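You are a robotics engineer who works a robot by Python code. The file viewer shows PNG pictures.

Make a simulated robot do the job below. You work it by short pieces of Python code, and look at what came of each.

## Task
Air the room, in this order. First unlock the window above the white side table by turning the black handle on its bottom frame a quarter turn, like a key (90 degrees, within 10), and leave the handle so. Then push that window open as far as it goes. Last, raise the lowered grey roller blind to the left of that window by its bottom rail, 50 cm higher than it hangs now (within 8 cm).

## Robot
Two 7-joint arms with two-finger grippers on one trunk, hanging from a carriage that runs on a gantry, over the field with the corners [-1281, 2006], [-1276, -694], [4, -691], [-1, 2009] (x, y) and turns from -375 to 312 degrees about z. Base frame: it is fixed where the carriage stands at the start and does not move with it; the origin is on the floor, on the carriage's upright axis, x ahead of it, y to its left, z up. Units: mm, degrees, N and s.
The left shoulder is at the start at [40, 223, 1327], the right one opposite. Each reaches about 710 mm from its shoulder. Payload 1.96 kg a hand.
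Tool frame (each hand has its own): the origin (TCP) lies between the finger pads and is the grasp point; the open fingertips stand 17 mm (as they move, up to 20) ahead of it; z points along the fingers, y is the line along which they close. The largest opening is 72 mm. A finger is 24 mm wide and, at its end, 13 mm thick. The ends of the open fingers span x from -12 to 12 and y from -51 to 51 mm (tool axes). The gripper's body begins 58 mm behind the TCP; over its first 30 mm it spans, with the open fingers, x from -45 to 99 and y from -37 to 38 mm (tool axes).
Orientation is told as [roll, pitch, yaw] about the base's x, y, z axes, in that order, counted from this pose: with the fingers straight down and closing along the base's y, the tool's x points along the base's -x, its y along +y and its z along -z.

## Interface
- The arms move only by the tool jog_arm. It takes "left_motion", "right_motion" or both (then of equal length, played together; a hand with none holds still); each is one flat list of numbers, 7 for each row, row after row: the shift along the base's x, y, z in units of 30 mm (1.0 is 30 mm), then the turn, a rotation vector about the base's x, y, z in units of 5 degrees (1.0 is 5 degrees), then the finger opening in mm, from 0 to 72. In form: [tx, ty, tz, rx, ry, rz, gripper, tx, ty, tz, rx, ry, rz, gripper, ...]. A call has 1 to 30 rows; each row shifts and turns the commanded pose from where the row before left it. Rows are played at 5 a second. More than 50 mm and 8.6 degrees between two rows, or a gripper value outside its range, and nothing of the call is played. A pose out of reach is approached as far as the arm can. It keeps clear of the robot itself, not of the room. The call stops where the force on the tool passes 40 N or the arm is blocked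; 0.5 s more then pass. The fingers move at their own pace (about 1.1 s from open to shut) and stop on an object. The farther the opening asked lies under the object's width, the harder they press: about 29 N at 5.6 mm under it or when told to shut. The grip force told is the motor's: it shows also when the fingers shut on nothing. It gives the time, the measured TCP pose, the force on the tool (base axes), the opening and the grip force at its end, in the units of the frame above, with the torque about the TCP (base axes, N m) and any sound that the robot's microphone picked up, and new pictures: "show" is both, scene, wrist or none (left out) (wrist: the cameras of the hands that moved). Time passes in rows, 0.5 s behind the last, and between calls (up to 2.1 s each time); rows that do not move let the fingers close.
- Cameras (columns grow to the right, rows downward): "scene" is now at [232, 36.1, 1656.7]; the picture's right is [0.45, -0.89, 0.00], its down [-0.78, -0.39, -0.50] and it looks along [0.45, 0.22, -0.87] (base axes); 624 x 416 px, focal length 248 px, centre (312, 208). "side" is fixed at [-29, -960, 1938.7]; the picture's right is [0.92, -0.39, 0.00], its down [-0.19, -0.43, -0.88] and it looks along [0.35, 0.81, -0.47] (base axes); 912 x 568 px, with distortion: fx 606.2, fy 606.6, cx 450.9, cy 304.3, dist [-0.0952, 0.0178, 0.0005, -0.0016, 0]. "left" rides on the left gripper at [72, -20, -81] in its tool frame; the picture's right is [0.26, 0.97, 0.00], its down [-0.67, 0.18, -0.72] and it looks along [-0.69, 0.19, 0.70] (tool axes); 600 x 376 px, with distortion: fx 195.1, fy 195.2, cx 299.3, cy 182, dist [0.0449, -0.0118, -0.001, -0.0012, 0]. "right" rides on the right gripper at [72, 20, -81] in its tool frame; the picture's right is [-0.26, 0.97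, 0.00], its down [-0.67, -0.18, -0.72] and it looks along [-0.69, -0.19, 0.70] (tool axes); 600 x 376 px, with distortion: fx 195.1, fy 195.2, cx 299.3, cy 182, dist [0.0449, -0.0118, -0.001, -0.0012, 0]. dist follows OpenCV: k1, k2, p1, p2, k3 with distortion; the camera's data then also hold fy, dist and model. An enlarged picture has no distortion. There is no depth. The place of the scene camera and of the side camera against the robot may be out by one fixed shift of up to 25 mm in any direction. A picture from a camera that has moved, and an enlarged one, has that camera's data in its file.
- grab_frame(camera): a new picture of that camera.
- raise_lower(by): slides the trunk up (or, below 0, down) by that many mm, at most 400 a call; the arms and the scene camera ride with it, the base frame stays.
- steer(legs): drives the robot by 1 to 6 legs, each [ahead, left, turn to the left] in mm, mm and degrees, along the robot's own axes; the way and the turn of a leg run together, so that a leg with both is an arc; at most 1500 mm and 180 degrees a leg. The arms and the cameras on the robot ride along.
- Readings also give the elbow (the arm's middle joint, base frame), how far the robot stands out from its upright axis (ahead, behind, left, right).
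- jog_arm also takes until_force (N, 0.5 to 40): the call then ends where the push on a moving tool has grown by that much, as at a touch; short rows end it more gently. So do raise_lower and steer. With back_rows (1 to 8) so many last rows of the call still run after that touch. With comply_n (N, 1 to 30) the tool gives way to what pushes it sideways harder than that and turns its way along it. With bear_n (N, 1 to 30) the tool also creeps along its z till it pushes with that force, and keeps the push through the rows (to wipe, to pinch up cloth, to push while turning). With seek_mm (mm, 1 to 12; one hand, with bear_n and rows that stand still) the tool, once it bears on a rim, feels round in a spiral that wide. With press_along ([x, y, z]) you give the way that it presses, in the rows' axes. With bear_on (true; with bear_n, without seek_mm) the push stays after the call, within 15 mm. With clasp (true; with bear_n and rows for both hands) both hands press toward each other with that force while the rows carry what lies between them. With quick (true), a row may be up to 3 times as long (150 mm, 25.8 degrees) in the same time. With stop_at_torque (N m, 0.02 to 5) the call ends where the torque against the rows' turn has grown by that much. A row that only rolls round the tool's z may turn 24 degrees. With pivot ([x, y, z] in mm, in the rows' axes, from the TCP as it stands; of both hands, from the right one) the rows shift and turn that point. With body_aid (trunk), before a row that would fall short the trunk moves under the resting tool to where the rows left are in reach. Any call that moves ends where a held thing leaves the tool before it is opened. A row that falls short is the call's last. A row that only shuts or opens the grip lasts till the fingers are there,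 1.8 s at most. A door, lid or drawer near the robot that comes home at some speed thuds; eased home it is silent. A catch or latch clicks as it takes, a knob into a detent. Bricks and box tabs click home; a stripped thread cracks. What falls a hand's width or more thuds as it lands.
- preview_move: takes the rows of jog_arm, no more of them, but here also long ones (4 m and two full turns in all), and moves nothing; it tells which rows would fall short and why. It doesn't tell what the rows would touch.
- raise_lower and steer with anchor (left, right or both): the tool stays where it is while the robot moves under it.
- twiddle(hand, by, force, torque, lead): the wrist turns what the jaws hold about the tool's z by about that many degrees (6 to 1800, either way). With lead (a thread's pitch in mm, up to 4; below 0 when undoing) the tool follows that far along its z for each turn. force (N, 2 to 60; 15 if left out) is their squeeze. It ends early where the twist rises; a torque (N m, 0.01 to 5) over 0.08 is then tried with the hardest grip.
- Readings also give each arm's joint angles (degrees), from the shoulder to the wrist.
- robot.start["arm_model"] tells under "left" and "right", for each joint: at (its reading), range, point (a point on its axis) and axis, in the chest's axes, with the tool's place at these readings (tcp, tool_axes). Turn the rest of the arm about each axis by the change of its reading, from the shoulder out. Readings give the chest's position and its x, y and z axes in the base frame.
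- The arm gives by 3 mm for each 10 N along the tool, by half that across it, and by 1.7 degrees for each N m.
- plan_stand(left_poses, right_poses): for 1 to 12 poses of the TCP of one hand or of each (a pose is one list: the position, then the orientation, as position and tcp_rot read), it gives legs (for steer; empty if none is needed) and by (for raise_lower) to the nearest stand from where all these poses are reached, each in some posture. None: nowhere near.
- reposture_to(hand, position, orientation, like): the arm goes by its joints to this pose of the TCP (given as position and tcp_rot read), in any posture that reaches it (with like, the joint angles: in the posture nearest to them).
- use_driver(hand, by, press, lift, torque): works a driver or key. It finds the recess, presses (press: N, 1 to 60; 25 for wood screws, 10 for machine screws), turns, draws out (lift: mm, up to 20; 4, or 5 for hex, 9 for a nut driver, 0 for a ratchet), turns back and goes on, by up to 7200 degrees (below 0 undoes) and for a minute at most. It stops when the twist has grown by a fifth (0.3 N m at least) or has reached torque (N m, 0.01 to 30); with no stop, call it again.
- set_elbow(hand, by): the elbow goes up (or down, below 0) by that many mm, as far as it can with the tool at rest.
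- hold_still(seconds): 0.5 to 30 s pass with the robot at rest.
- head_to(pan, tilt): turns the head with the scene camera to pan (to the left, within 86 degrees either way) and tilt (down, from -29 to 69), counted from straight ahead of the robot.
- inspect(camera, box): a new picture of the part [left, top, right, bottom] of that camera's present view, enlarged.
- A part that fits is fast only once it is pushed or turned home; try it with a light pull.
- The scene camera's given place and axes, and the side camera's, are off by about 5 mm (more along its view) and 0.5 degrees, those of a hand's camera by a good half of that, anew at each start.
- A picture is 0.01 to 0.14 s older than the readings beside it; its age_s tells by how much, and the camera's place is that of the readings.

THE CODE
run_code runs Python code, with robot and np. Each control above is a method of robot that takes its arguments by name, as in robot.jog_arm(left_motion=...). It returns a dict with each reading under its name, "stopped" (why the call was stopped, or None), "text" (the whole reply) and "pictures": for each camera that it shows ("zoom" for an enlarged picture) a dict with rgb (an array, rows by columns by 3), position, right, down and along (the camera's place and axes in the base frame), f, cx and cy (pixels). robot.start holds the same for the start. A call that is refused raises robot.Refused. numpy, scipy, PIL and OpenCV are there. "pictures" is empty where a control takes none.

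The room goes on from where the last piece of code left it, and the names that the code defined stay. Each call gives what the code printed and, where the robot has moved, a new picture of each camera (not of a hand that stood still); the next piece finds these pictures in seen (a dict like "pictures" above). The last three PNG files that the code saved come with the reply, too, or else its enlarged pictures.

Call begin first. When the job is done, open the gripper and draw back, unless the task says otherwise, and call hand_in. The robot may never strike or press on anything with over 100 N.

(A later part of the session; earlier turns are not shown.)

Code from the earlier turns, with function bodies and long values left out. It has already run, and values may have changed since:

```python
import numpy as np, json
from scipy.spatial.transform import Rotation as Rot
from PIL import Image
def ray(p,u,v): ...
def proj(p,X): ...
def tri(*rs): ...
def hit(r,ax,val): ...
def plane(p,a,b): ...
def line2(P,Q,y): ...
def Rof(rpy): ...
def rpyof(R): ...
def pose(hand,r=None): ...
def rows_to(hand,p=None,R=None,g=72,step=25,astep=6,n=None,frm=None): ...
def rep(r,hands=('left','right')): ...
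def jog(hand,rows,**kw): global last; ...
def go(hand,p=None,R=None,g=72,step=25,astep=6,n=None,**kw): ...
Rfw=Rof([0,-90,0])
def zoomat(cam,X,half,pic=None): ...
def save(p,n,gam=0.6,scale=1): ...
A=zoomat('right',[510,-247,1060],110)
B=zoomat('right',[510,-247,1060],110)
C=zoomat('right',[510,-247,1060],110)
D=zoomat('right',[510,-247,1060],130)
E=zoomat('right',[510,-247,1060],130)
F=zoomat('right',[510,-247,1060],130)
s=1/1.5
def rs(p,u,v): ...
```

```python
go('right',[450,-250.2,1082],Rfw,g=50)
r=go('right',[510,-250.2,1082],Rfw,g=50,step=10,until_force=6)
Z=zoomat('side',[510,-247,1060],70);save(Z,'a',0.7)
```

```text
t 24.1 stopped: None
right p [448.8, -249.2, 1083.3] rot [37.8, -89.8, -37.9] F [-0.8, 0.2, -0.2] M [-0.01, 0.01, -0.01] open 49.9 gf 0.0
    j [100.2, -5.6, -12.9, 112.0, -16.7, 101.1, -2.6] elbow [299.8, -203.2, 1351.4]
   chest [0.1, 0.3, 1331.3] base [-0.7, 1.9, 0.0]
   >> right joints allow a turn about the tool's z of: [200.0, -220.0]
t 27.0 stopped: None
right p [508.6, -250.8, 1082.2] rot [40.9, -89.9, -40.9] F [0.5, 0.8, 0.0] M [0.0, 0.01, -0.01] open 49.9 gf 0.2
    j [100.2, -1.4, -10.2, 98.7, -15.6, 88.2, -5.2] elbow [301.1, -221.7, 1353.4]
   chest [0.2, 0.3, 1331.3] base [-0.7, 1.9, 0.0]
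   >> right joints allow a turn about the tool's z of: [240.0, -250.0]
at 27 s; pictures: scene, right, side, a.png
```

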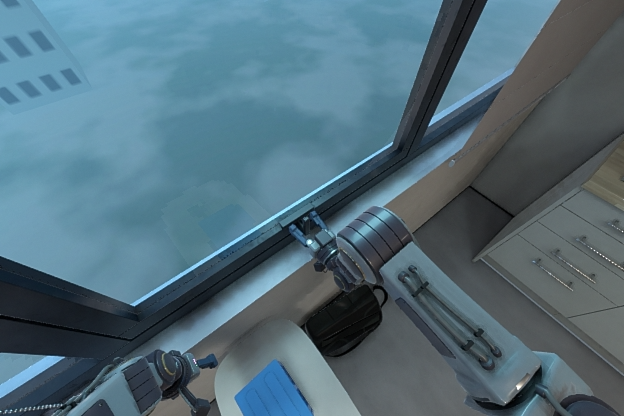

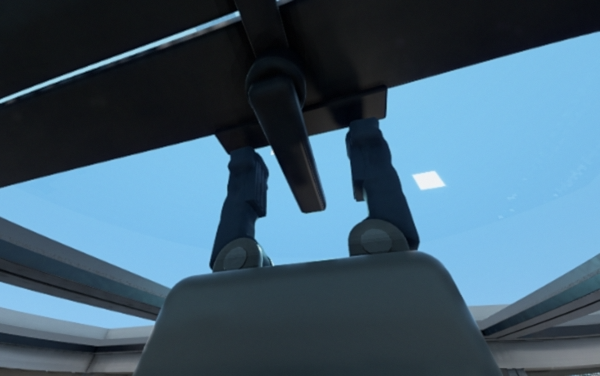

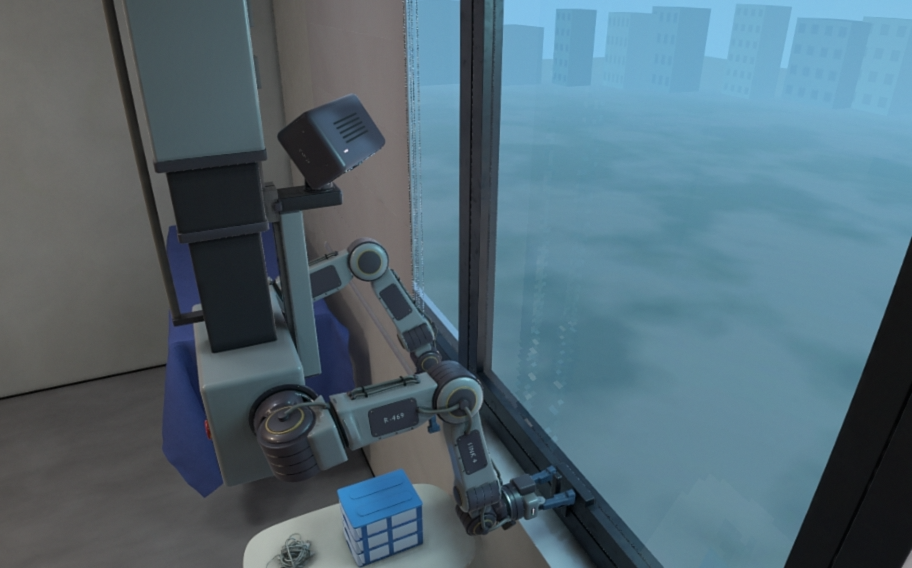

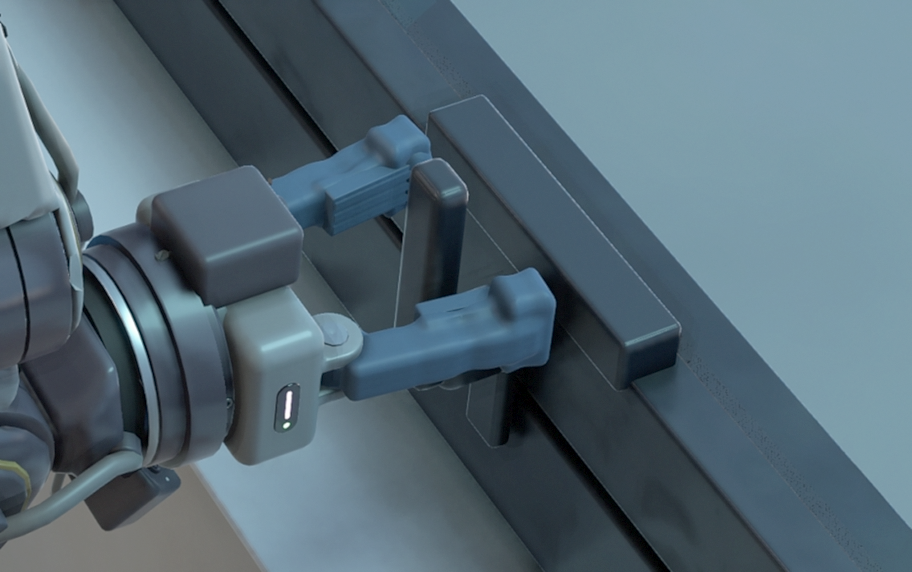

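```python
r=jog('right',[0.05,0,0,0,0,0,30]+[0,0,0,0,0,0,0]+[0,0,0,0,0,0,0]*3)
AX=np.array([511,-250.2,1040.5])
def turn(deg,n,**kw):
    p,R=pose('right')
    pv=AX-p;pv[0]=0
    return jog('right',[0,0,0,deg/n/5,0,0,0]*n,pivot=[float(x) for x in pv],**kw)
r=turn(8,8,stop_at_torque=0.8,until_force=15)
Z=zoomat('side',[510,-247,1060],70);save(Z,'a',0.7)
```

```text
t 28.9 stopped: None
right p [510.9, -252.5, 1082.0] rot [-0.2, -89.8, 0.1] F [2.5, -5.0, 0.2] M [0.0, -0.01, -0.1] open 11.7 gf 28.7
    j [100.2, -1.2, -10.2, 98.2, -15.5, 87.7, -5.3] elbow [300.3, -222.0, 1352.8]
   chest [0.3, -0.2, 1331.3] base [-0.7, 1.9, 0.0]
   >> right joints allow a turn about the tool's z of: [240.0, -250.0]
t 31.9 stopped: None
right p [510.9, -257.3, 1081.6] rot [90.0, -82.8, -90.0] F [0.9, -3.0, 1.2] M [-0.45, 0.06, -0.05] open 11.7 gf 29.2
    j [99.6, -1.2, -12.0, 97.7, -19.1, 87.9, 0.1] elbow [299.0, -223.2, 1348.3]
   chest [0.4, -0.1, 1331.4] base [-0.7, 1.9, 0.0]
   >> right joints allow a turn about the tool's z of: [230.0, -280.0]
at 32 s; pictures: scene, right, side, a.png
```

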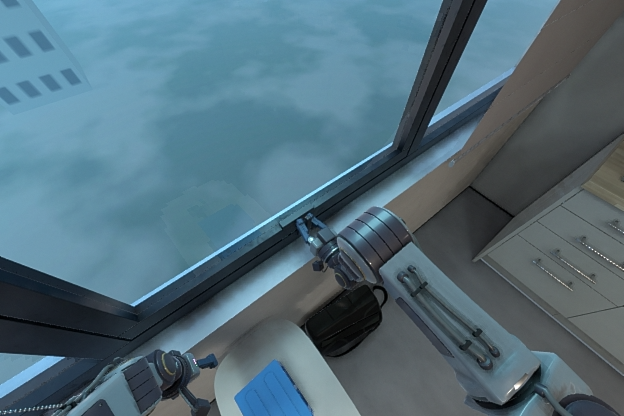

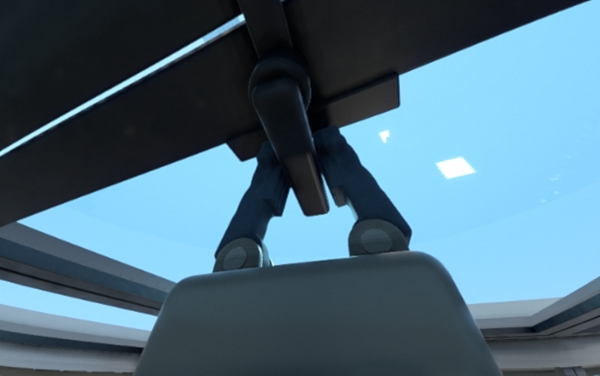

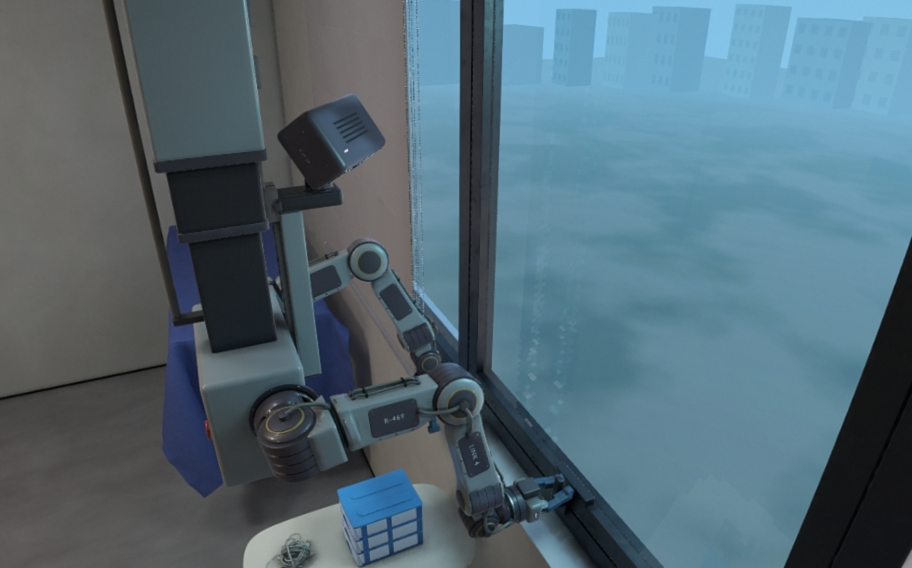

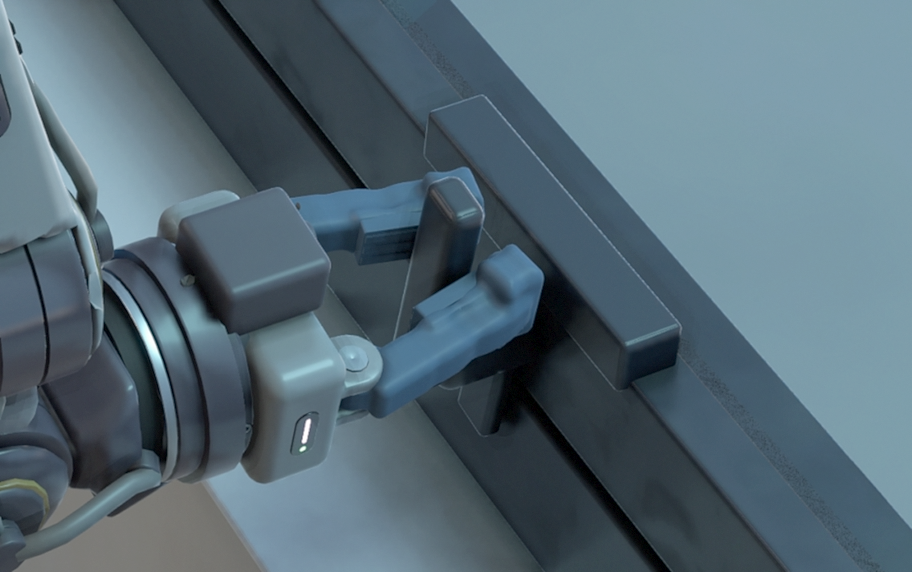

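```python
AX=np.array([511,-251.5,1040.5])
def ang():
    p,R=pose('right');v=-R[:,0];return np.degrees(np.arctan2(-v[1],v[2]))
for d in (20,20,20):
    r=turn(d,8,stop_at_torque=0.9,until_force=15);print('angle',ang())
    if r['stopped']:break
Z=zoomat('side',[510,-247,1060],70);save(Z,'a',0.7)
```

```text
t 34.0 stopped: None
right p [512.6, -272.0, 1077.9] rot [89.7, -63.0, -89.7] F [2.0, -3.4, 0.7] M [-0.54, 0.06, 0.02] open 11.7 gf 28.9
    j [97.4, -1.2, -17.2, 95.5, -29.2, 87.7, 15.1] elbow [303.7, -222.4, 1338.0]
   chest [0.3, -0.1, 1331.3] base [-0.7, 1.9, 0.0]
   >> right joints allow a turn about the tool's z of: [210.0, -290.0]
angle 26.999682299597485
t 36.5 stopped: None
right p [512.4, -283.7, 1068.0] rot [90.2, -42.7, -90.0] F [0.5, -2.7, 1.1] M [-0.34, -0.01, 0.01] open 11.7 gf 29.5
    j [93.8, 0.1, -20.7, 91.6, -39.0, 87.7, 29.2] elbow [304.0, -233.2, 1321.1]
   chest [0.2, -0.2, 1331.3] base [-0.7, 1.9, 0.0]
   >> right joints allow a turn about the tool's z of: [230.0, -330.0]
angle 47.3
t 38.5 stopped: None
right p [512.3, -291.3, 1055.8] rot [90.2, -22.7, -90.0] F [0.3, -5.3, 2.5] M [-0.28, 0.03, 0.06] open 11.7 gf 29.0
    j [89.8, 2.5, -21.9, 86.6, -47.9, 87.0, 41.5] elbow [300.8, -243.6, 1303.1]
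   chest [0.3, -0.7, 1331.8] base [-0.7, 1.9, 0.0]
   >> right joints allow a turn about the tool's z of: [200.0, -350.0]
angle 67.3
at 39 s; pictures: scene, right, side, a.png
```

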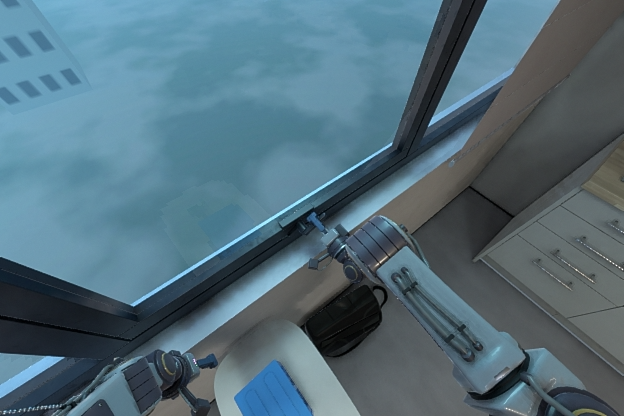

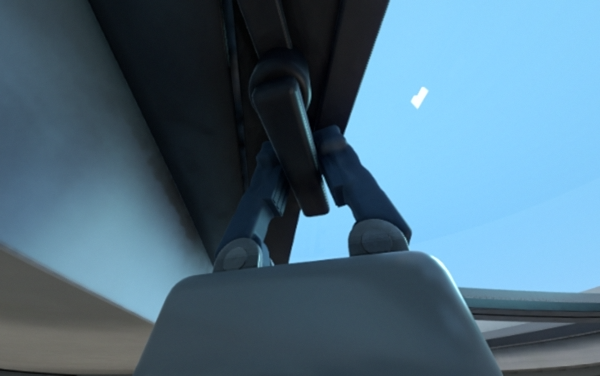

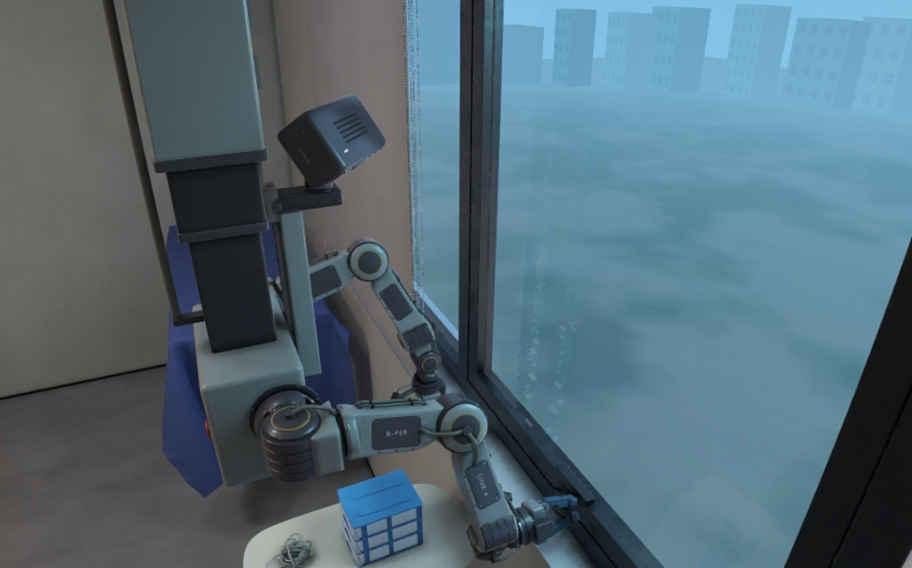

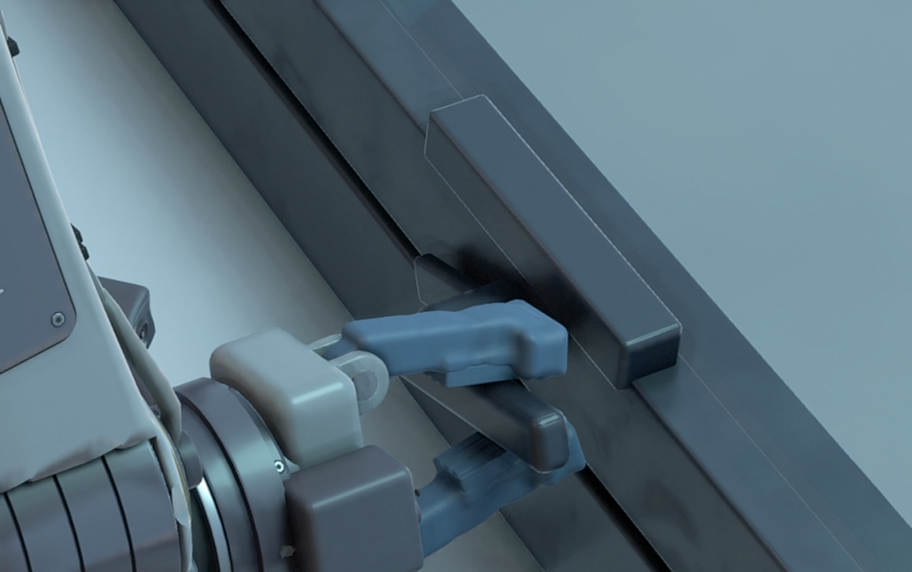

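```python
AX=np.array([511,-252,1040.5])
r=turn(15,8,stop_at_torque=0.7,until_force=12);print('angle',ang())
if not r['stopped']:
    r=turn(90.3-ang(),8,stop_at_torque=0.6,until_force=12);print('angle',ang())
Z=zoomat('side',[510,-247,1060],70);save(Z,'a',0.7)
```

```text
t 40.6 stopped: None
right p [512.5, -293.0, 1046.3] rot [90.2, -7.6, -89.9] F [1.8, -5.4, 0.6] M [-0.34, 0.03, -0.05] open 11.7 gf 28.7
    j [86.6, 5.7, -21.0, 82.1, -58.0, 85.2, 45.8] elbow [296.9, -261.1, 1288.4]
   chest [-0.2, -0.8, 1327.8] base [-0.7, 1.9, 0.0]
   >> right joints allow a turn about the tool's z of: [190.0, -360.0]
angle 82.39998855982472
t 42.6 stopped: None
right p [512.2, -295.6, 1039.1] rot [90.2, 0.0, -90.2] F [-0.4, -5.0, 4.8] M [-0.51, 0.05, 0.07] open 11.7 gf 29.9
    j [84.9, 7.5, -19.4, 79.7, -60.6, 84.1, 49.7] elbow [290.1, -264.3, 1279.6]
   chest [-0.2, -0.8, 1327.9] base [-0.7, 1.9, 0.0]
   >> right joints allow a turn about the tool's z of: [180.0, -360.0]
angle 90.0
at 43 s; pictures: scene, right, side, a.png
```

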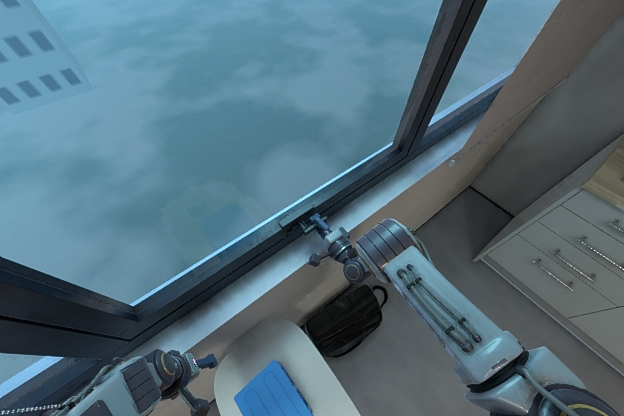

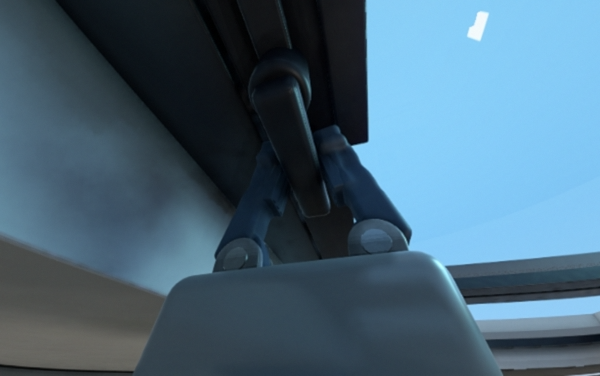

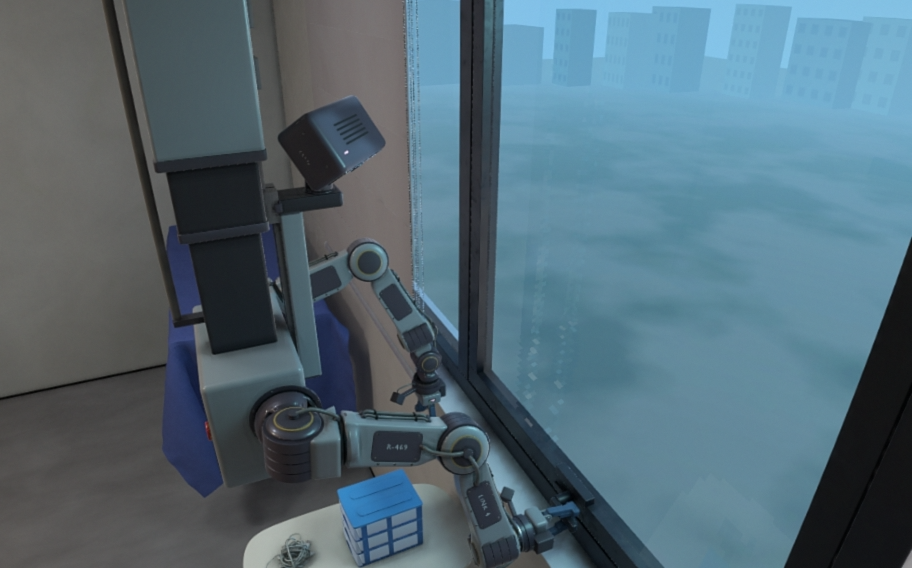

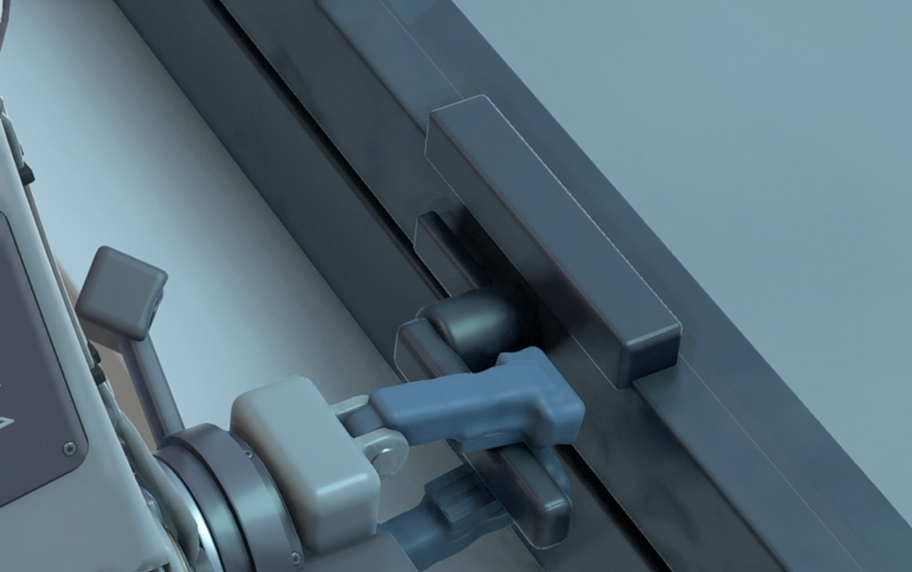

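```python
jog('right',[0,0,0,0,0,0,50]*5)
p,R=pose('right')
go('right',[430,p[1],p[2]],None,g=50,step=15)
Rside=Rof([90,0,-90]);print(Rside)
go('right',[420,-290,1060],Rside,g=72)
G=zoomat('right',[510,-270,1040],130);save(G,'a',0.45,1.5)
Z=zoomat('side',[510,-247,1060],70);save(Z,'b',0.7)
for X in ([505,-251,1040.5],[505,-323,1040.5],[505,-323,1049.5],[505,-323,1031.5]):print(proj(G,X)*1.5)
```

```text
t 44.8 stopped: None
right p [512.3, -293.7, 1038.8] rot [90.2, 0.0, -90.2] F [-0.2, -0.6, -0.6] M [0.02, 0.0, 0.07] open 50.1 gf 0.0
    j [85.0, 7.4, -19.3, 79.8, -60.5, 84.1, 49.7] elbow [292.5, -264.4, 1278.7]
   chest [-1.3, 0.2, 1329.0] base [-0.7, 1.9, 0.0]
   >> right joints allow a turn about the tool's z of: [180.0, -360.0]
t 46.6 stopped: None
right p [430.4, -294.3, 1041.1] rot [90.0, 1.2, -89.9] F [-0.3, -0.5, 0.1] M [0.0, 0.04, -0.03] open 50.1 gf 0.1
    j [77.8, -13.4, -42.1, 99.4, -62.6, 110.4, 70.8] elbow [286.6, -179.3, 1254.0]
   chest [-1.2, 0.2, 1329.3] base [-0.7, 1.9, 0.0]
   >> right joints allow a turn about the tool's z of: [50.0, -300.0]
[[-0.  0.  1.]
 [ 1.  0.  0.]
 [ 0.  1. -0.]]
t 47.5 stopped: None
right p [420.1, -288.0, 1057.6] rot [90.1, 0.1, -90.0] F [-0.4, 0.2, -0.3] M [-0.02, -0.04, 0.03] open 71.9 gf 0.0
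    j [81.4, -17.1, -42.1, 107.4, -57.4, 112.2, 76.2] elbow [291.8, -163.8, 1268.4]
   chest [-1.3, 0.2, 1327.9] base [-0.7, 1.9, 0.0]
   >> right joints allow a turn about the tool's z of: [40.0, -290.0]
[417.  196.2]
[515.  474.6]
[545.7 467.5]
[484.8 481.6]
at 48 s; pictures: scene, right, side, a.png, b.png
```

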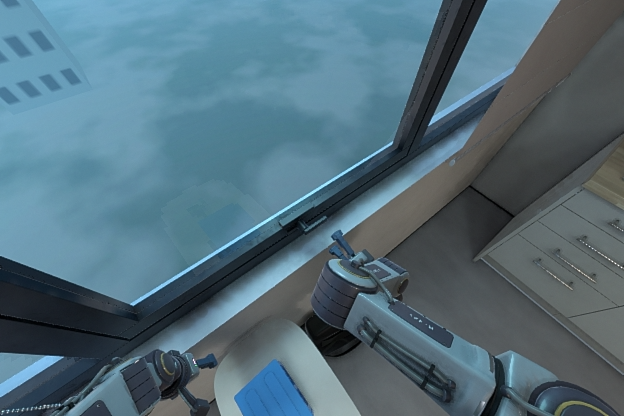

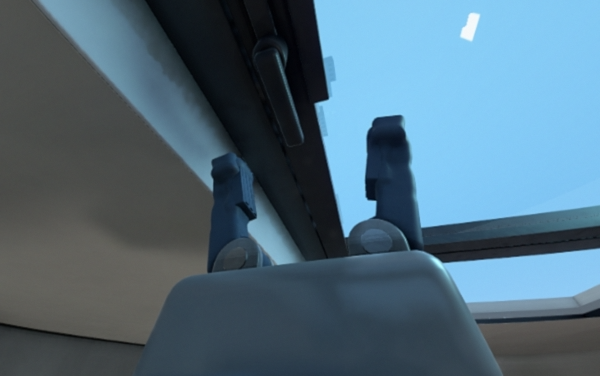

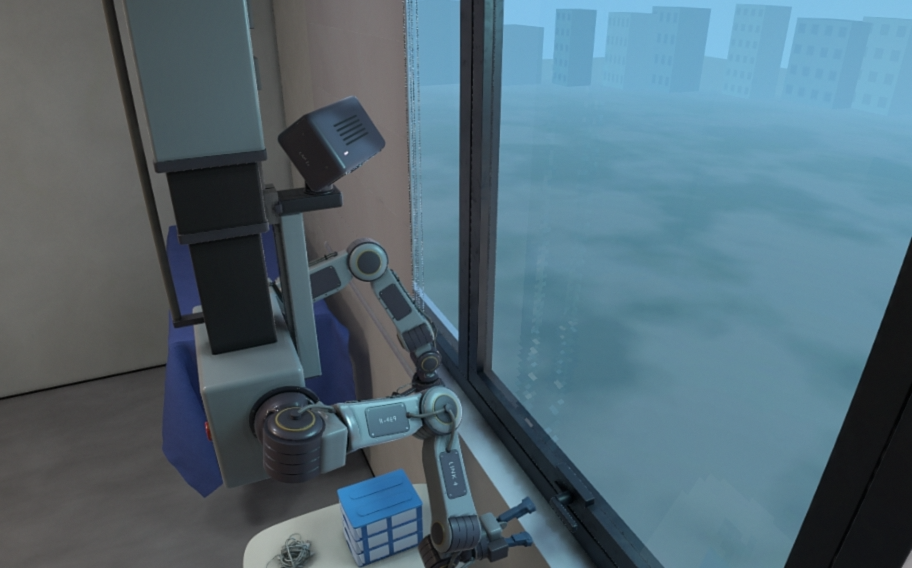

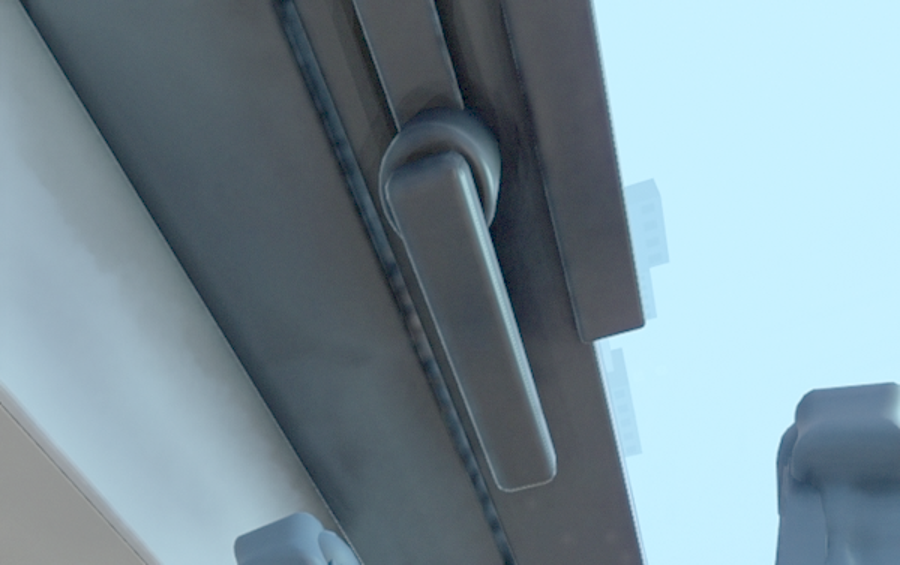

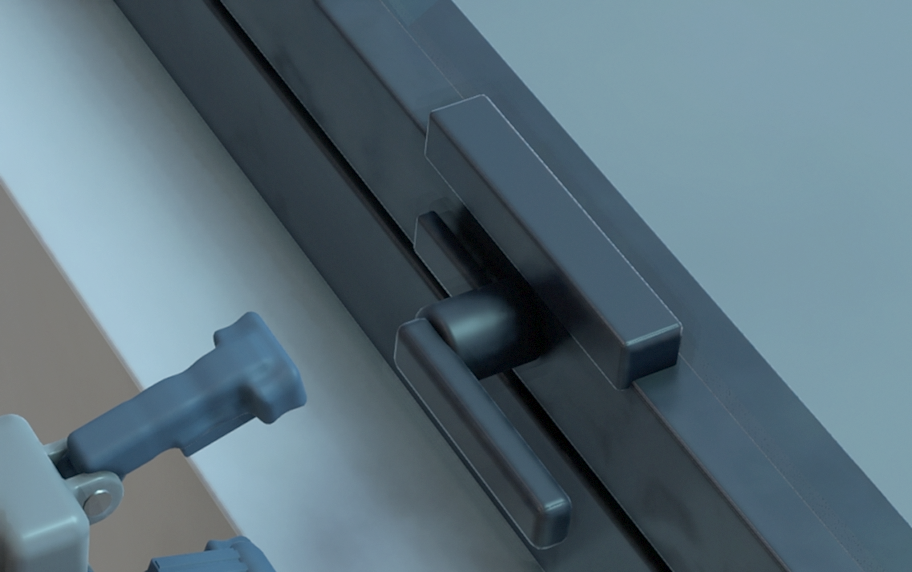

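```python
for a,b in [((468,170),(556,465)),((388,200),(497,485))]:
    P1=hit(rs(G,*a),0,506);P2=hit(rs(G,*b),0,506);d=P2-P1;print(P1,P2,np.degrees(np.arctan2(-d[1],d[2])))
print('frame bottom',hit(rs(G,20,0),0,562),hit(rs(G,325,500),0,562))
h=robot.head_to(pan=0,tilt=-29);T=h['pictures']['scene'];save(T,'a',0.7)
h=robot.head_to(pan=-20,tilt=55);last=h
Rp=Rot.from_euler('y',20,degrees=True).as_matrix()@Rside
rows=rows_to('right',[480,-222,1095],Rp,g=0)
rows+= [1,0,0,0,0,0,0]*12
print(robot.preview_move(right_motion=rows)['text'])
```

```text
[ 506.  -249.5 1052.3] [ 506.  -323.6 1052.3] 89.99593642282763
[ 506.  -250.3 1034. ] [ 506.  -325.7 1034.2] 89.8510009133639
frame bottom [ 562.  -199.   951.9] [ 562.  -351.4  952.5]
right hand would fall short: row 12, 13, 14, 15, 16 (row 12: the arm is stretched; short by 9.0 mm and 0.0 degrees; no clear posture reaches the last pose from here; with body_aid the robot looks for a place from which the rows are in reach)
at 51 s; pictures: scene, side, a.png
```

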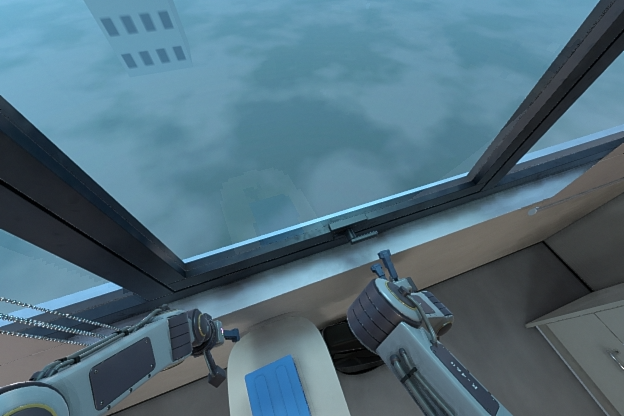

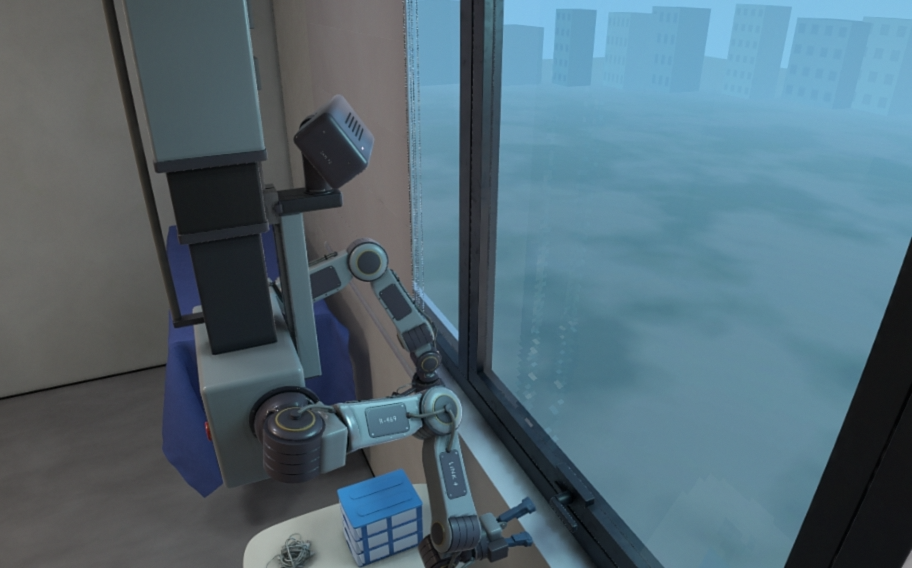

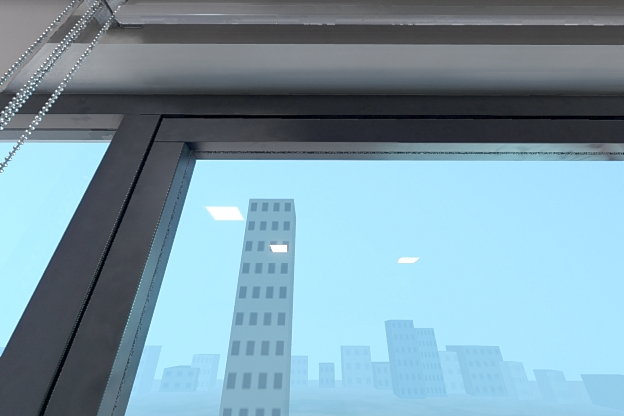

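```python
print('hinge',hit(ray(T,312,117),0,562),hit(ray(T,162,117),0,562))
Rp=Rot.from_euler('y',12,degrees=True).as_matrix()@Rside
go('right',[470,-222,1078],Rp,g=0,step=15)
jog('right',[0,0,0,0,0,0,0]*3)
r=go('right',[545,-222,1077],Rp,g=0,step=5,until_force=2.5)
Z=zoomat('side',[530,-247,1060],70);save(Z,'a',0.7)
```

```text
hinge [ 562.     0.4 2180. ] [ 562.   267.7 2180.3]
t 53.3 stopped: None
right p [468.2, -221.6, 1078.0] rot [78.0, -0.2, -90.1] F [0.4, 0.0, 0.4] M [-0.02, 0.05, 0.0] open 0.0 gf 27.6
    j [104.9, 1.6, -9.8, 111.4, -49.2, 82.4, 48.7] elbow [298.6, -233.8, 1370.2]
   chest [-0.3, -0.7, 1328.2] base [-0.7, 1.9, 0.0]
   >> right joints allow a turn about the tool's z of: [200.0, -350.0]
t 53.9 stopped: None
right p [468.3, -221.7, 1078.0] rot [78.0, -0.2, -90.0] F [0.4, 0.0, 0.0] M [-0.01, 0.02, 0.02] open 0.0 gf 27.7
    j [104.9, 1.5, -9.9, 111.4, -49.3, 82.4, 48.9] elbow [297.3, -232.9, 1370.4]
   chest [-0.3, -0.7, 1328.2] base [-0.7, 1.9, 0.0]
   >> right joints allow a turn about the tool's z of: [200.0, -350.0]
t 57.2 stopped: stopped in row 14 (right hand): the force on the tool changed by as much as was asked; the commanded pose now lies on the row's line, as far along as the tool got
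right p [523.0, -223.3, 1075.9] rot [78.0, -0.2, -90.0] F [-0.6, -0.8, 0.0] M [-0.02, -0.02, -0.02] open 0.0 gf 27.5
    j [103.4, 16.6, 6.9, 99.4, -33.5, 68.3, 44.5] elbow [290.1, -293.0, 1362.4]
   chest [-0.3, -0.7, 1328.2] base [-0.6, 1.9, 0.0]
   >> right joints allow a turn about the tool's z of: [230.0, -320.0]
   >> stopped in row 14 (right hand): the force on the tool changed by as much as was asked; the commanded pose now lies on the row's line, as far along as the tool got
at 57 s; pictures: scene, right, side, a.png
```

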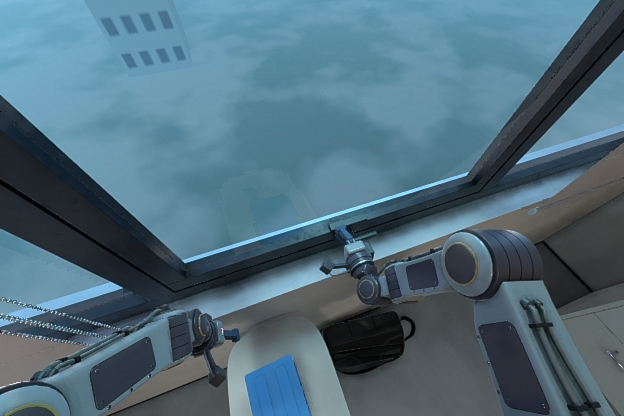

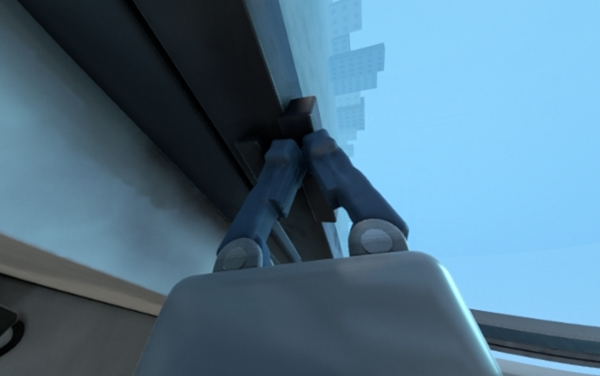

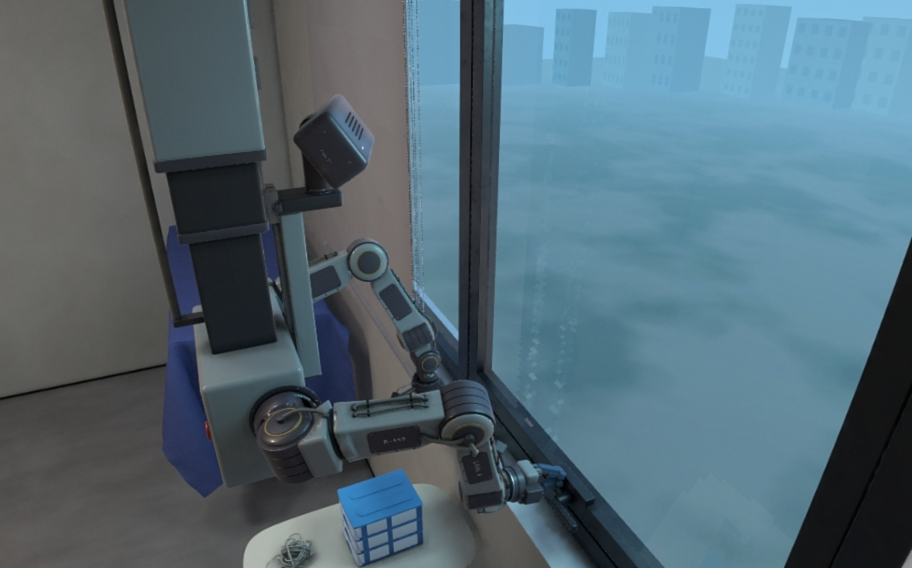

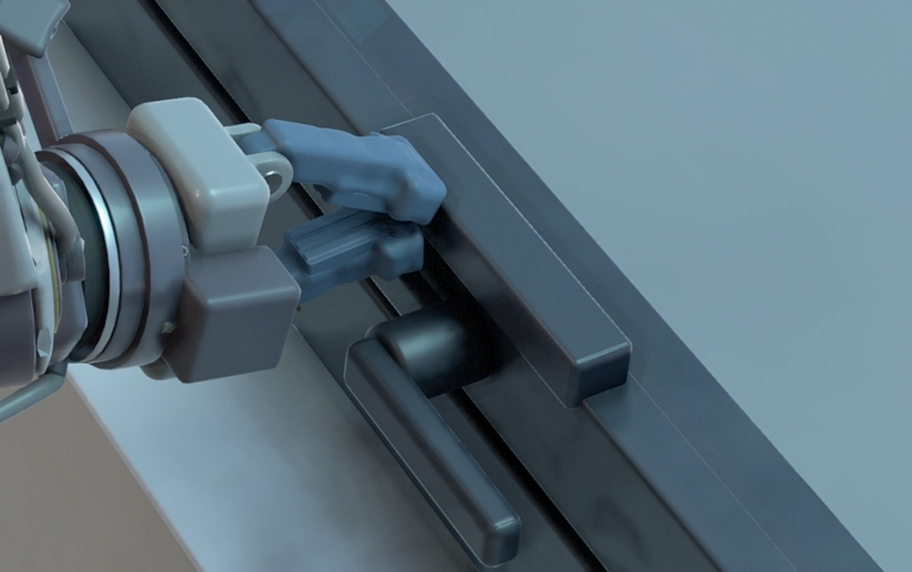

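```python
def arcz(x):
    th=np.arcsin((x-523)/1105);return 1073+1105*(1-np.cos(th))-40*np.sin(th)
go('right',[521,-223,1073],Rp,g=0,n=2)
for x in (545,575,605):
    r=go('right',[x,-223,arcz(x)],Rp,g=0,step=4,until_force=22)
    if r['stopped']:break
Z=zoomat('side',[580,-247,1060],90);save(Z,'a',0.7)
```

```text
t 58.0 stopped: None
right p [521.7, -222.3, 1074.0] rot [78.0, -0.2, -90.1] F [0.3, 0.6, -0.3] M [0.0, -0.01, -0.03] open 0.0 gf 27.5
    j [103.0, 16.2, 6.6, 99.5, -34.0, 68.8, 44.5] elbow [292.3, -293.4, 1360.4]
   chest [-0.3, -0.7, 1328.2] base [-0.7, 1.9, 0.0]
   >> right joints allow a turn about the tool's z of: [230.0, -320.0]
t 59.8 stopped: None
right p [540.2, -221.7, 1072.6] rot [78.2, 0.1, -90.0] F [-11.9, 1.7, 3.8] M [-0.01, -0.1, 0.04] open 0.0 gf 28.2
    j [101.1, 18.2, 10.7, 94.1, -29.7, 64.7, 45.6] elbow [289.2, -297.0, 1350.9]
   chest [-0.8, -0.8, 1328.9] base [-0.7, 1.9, 0.0]
   >> right joints allow a turn about the tool's z of: [230.0, -310.0]
t 62.2 stopped: None
right p [572.8, -221.9, 1070.6] rot [77.7, 0.4, -89.8] F [-14.4, 2.6, 5.0] M [-0.06, -0.16, 0.03] open 0.0 gf 27.7
    j [98.3, 19.8, 17.2, 85.1, -22.1, 57.1, 47.9] elbow [290.7, -302.1, 1341.3]
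   chest [-1.2, -0.7, 1328.9] base [-0.7, 1.9, 0.0]
   >> right joints allow a turn about the tool's z of: [230.0, -310.0]
t 64.5 stopped: None
right p [602.2, -221.4, 1070.9] rot [77.7, -0.2, -89.9] F [-17.6, 3.6, 1.5] M [-0.02, -0.14, 0.04] open 0.0 gf 27.4
    j [95.2, 19.1, 21.7, 75.4, -16.5, 50.6, 50.1] elbow [290.1, -298.0, 1326.1]
   chest [-2.8, 1.2, 1329.4] base [-0.7, 1.9, 0.0]
   >> right joints allow a turn about the tool's z of: [230.0, -310.0]
at 65 s; pictures: scene, right, side, a.png
```

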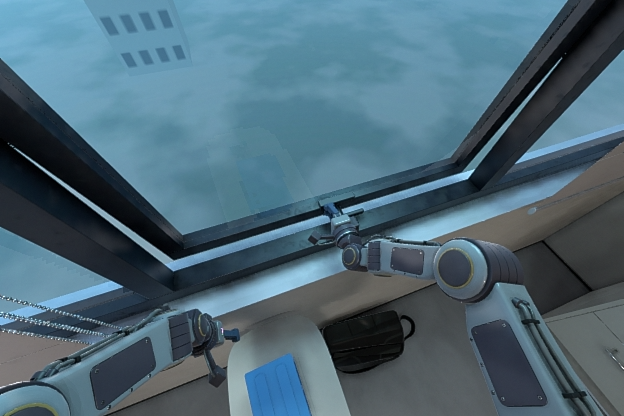

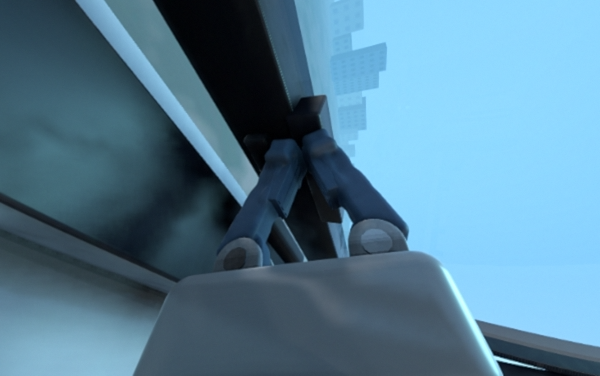

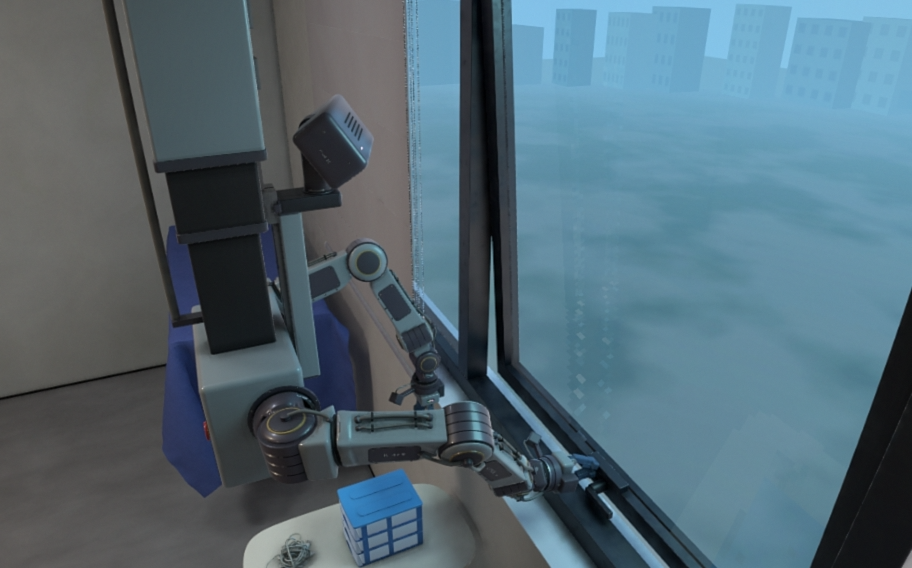

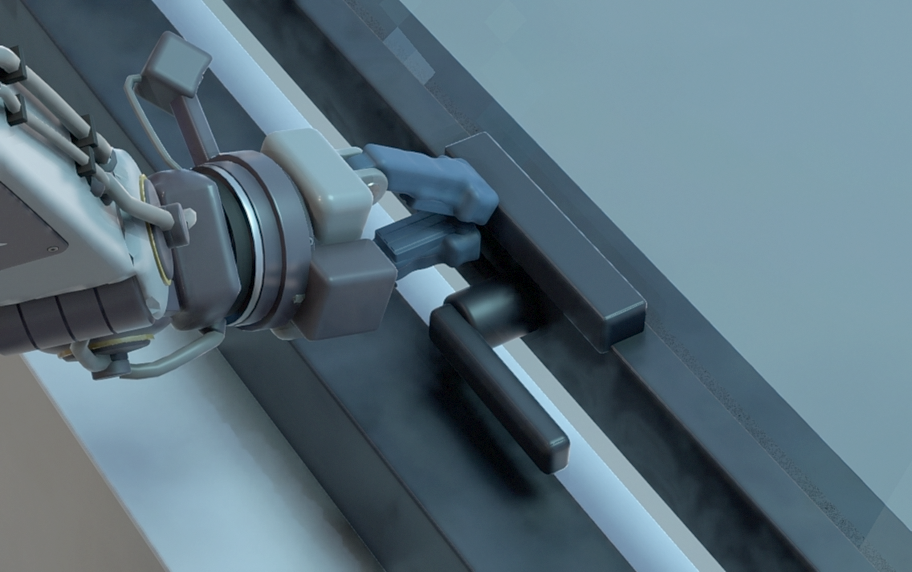

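```python
for x in (625,645,665,685):
    r=go('right',[x,-222,arcz(x)],Rp,g=0,step=2.5,until_force=9)
    if r['stopped']:break
Z=zoomat('side',[640,-247,1060],90);save(Z,'a',0.7)
```

```text
t 66.9 stopped: None
right p [625.5, -222.2, 1071.6] rot [77.9, -0.1, -90.0] F [-18.6, 5.1, -3.6] M [-0.13, -0.02, 0.08] open 0.0 gf 27.7
    j [92.5, 17.7, 24.0, 67.5, -13.9, 45.9, 51.7] elbow [292.0, -291.4, 1315.4]
   chest [-3.1, 1.4, 1329.3] base [-0.7, 1.9, 0.0]
   >> right joints allow a turn about the tool's z of: [230.0, -310.0]
t 69.0 stopped: None
right p [643.3, -221.6, 1074.3] rot [77.6, 0.1, -89.9] F [-19.7, 4.0, -8.6] M [0.0, 0.03, 0.06] open 0.0 gf 27.6
    j [90.2, 16.2, 25.9, 60.0, -11.6, 41.0, 53.2] elbow [291.5, -283.3, 1303.6]
   chest [-2.9, 1.2, 1328.9] base [-0.7, 1.9, 0.0]
   >> right joints allow a turn about the tool's z of: [230.0, -320.0]
t 71.0 stopped: stopped in row 7 (right hand): the force on the tool changed by as much as was asked; the commanded pose now lies on the row's line, as far along as the tool got
right p [653.5, -222.4, 1074.1] rot [77.5, -0.1, -89.9] F [-14.0, -0.2, -0.9] M [0.01, -0.07, -0.03] open 0.0 gf 28.1
    j [88.8, 15.2, 26.7, 56.3, -10.6, 38.6, 53.8] elbow [293.2, -279.1, 1299.2]
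   chest [-1.9, 0.0, 1329.5] base [-0.4, 1.8, 0.0]
   >> right joints allow a turn about the tool's z of: [230.0, -320.0]
   >> stopped in row 7 (right hand): the force on the tool changed by as much as was asked; the commanded pose now lies on the row's line, as far along as the tool got
at 71 s; pictures: scene, right, side, a.png
```

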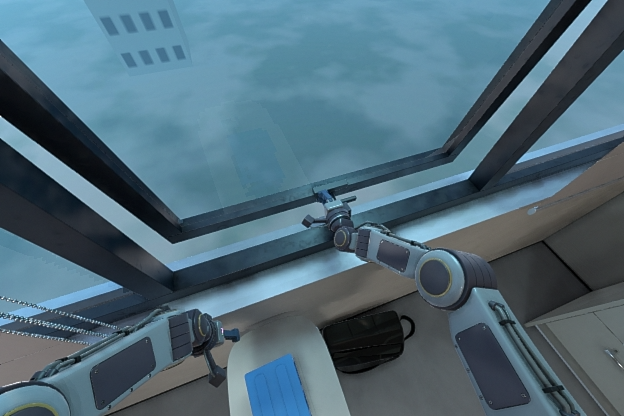

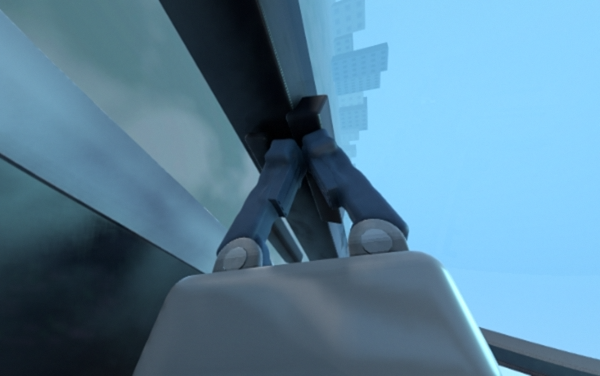

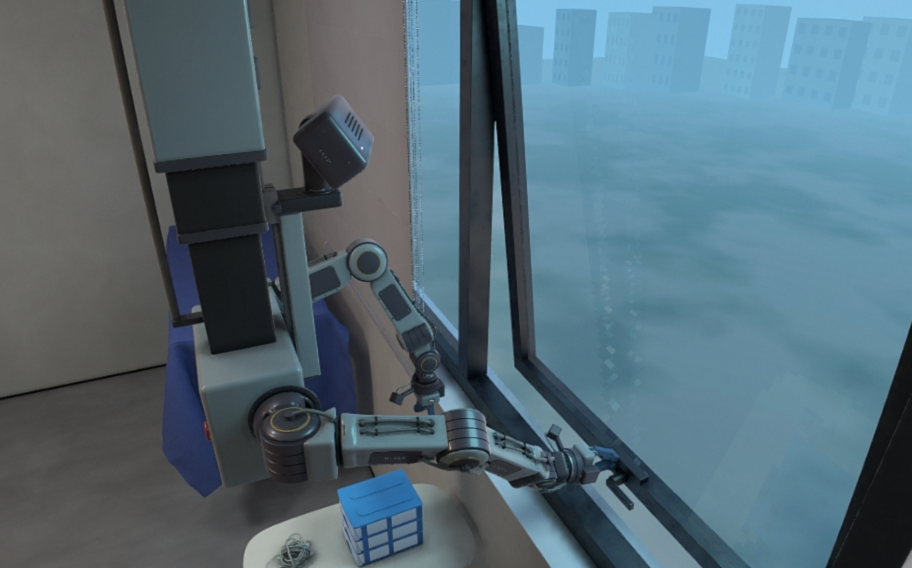

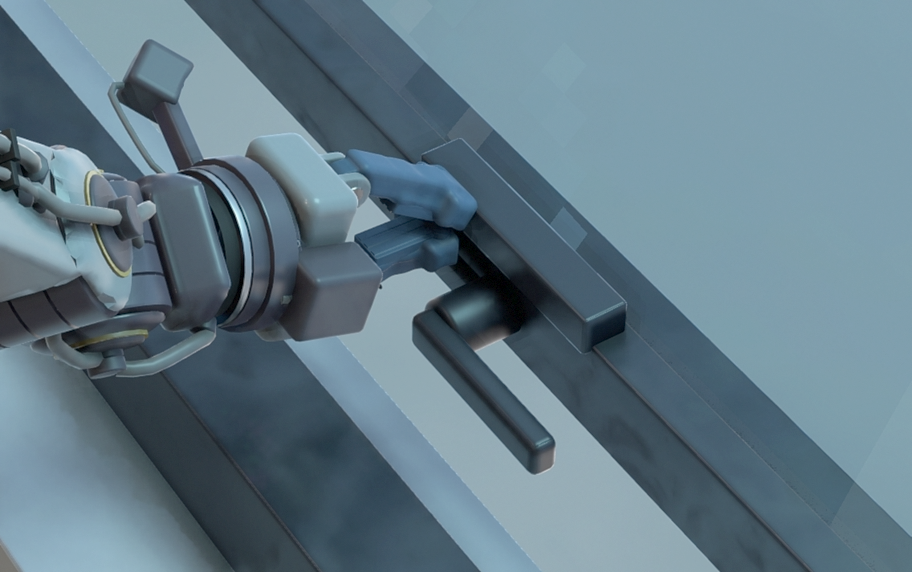

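```python
for i in range(7):
    last=robot.jog_arm(right_motion=[1.5/30,0,0.1/30,0,0,0,0]+[0,0,0,0,0,0,0]*2)
    print(last['right_position'],last['right_force'],last['stopped'])
    if last['stopped'] or last['right_force'][0]<-31:break
Zs1=robot.inspect(camera='side',box=[540,410,720,522])['pictures']['zoom'];save(Zs1,'a',0.7)
```

```text
[653.5, -222.4, 1074.0] [-15.2, 0.7, 1.0] None
[653.5, -222.4, 1074.0] [-18.5, 1.4, 1.4] None
[653.6, -222.4, 1074.0] [-23.4, -0.5, 4.0] None
[653.6, -222.4, 1074.0] [-25.0, -0.3, 3.6] None
[653.6, -222.4, 1074.0] [-30.4, 1.8, 6.2] None
[653.7, -222.4, 1074.0] [-33.6, 0.6, 5.1] None
at 75 s; pictures: scene, left, side, a.png
```

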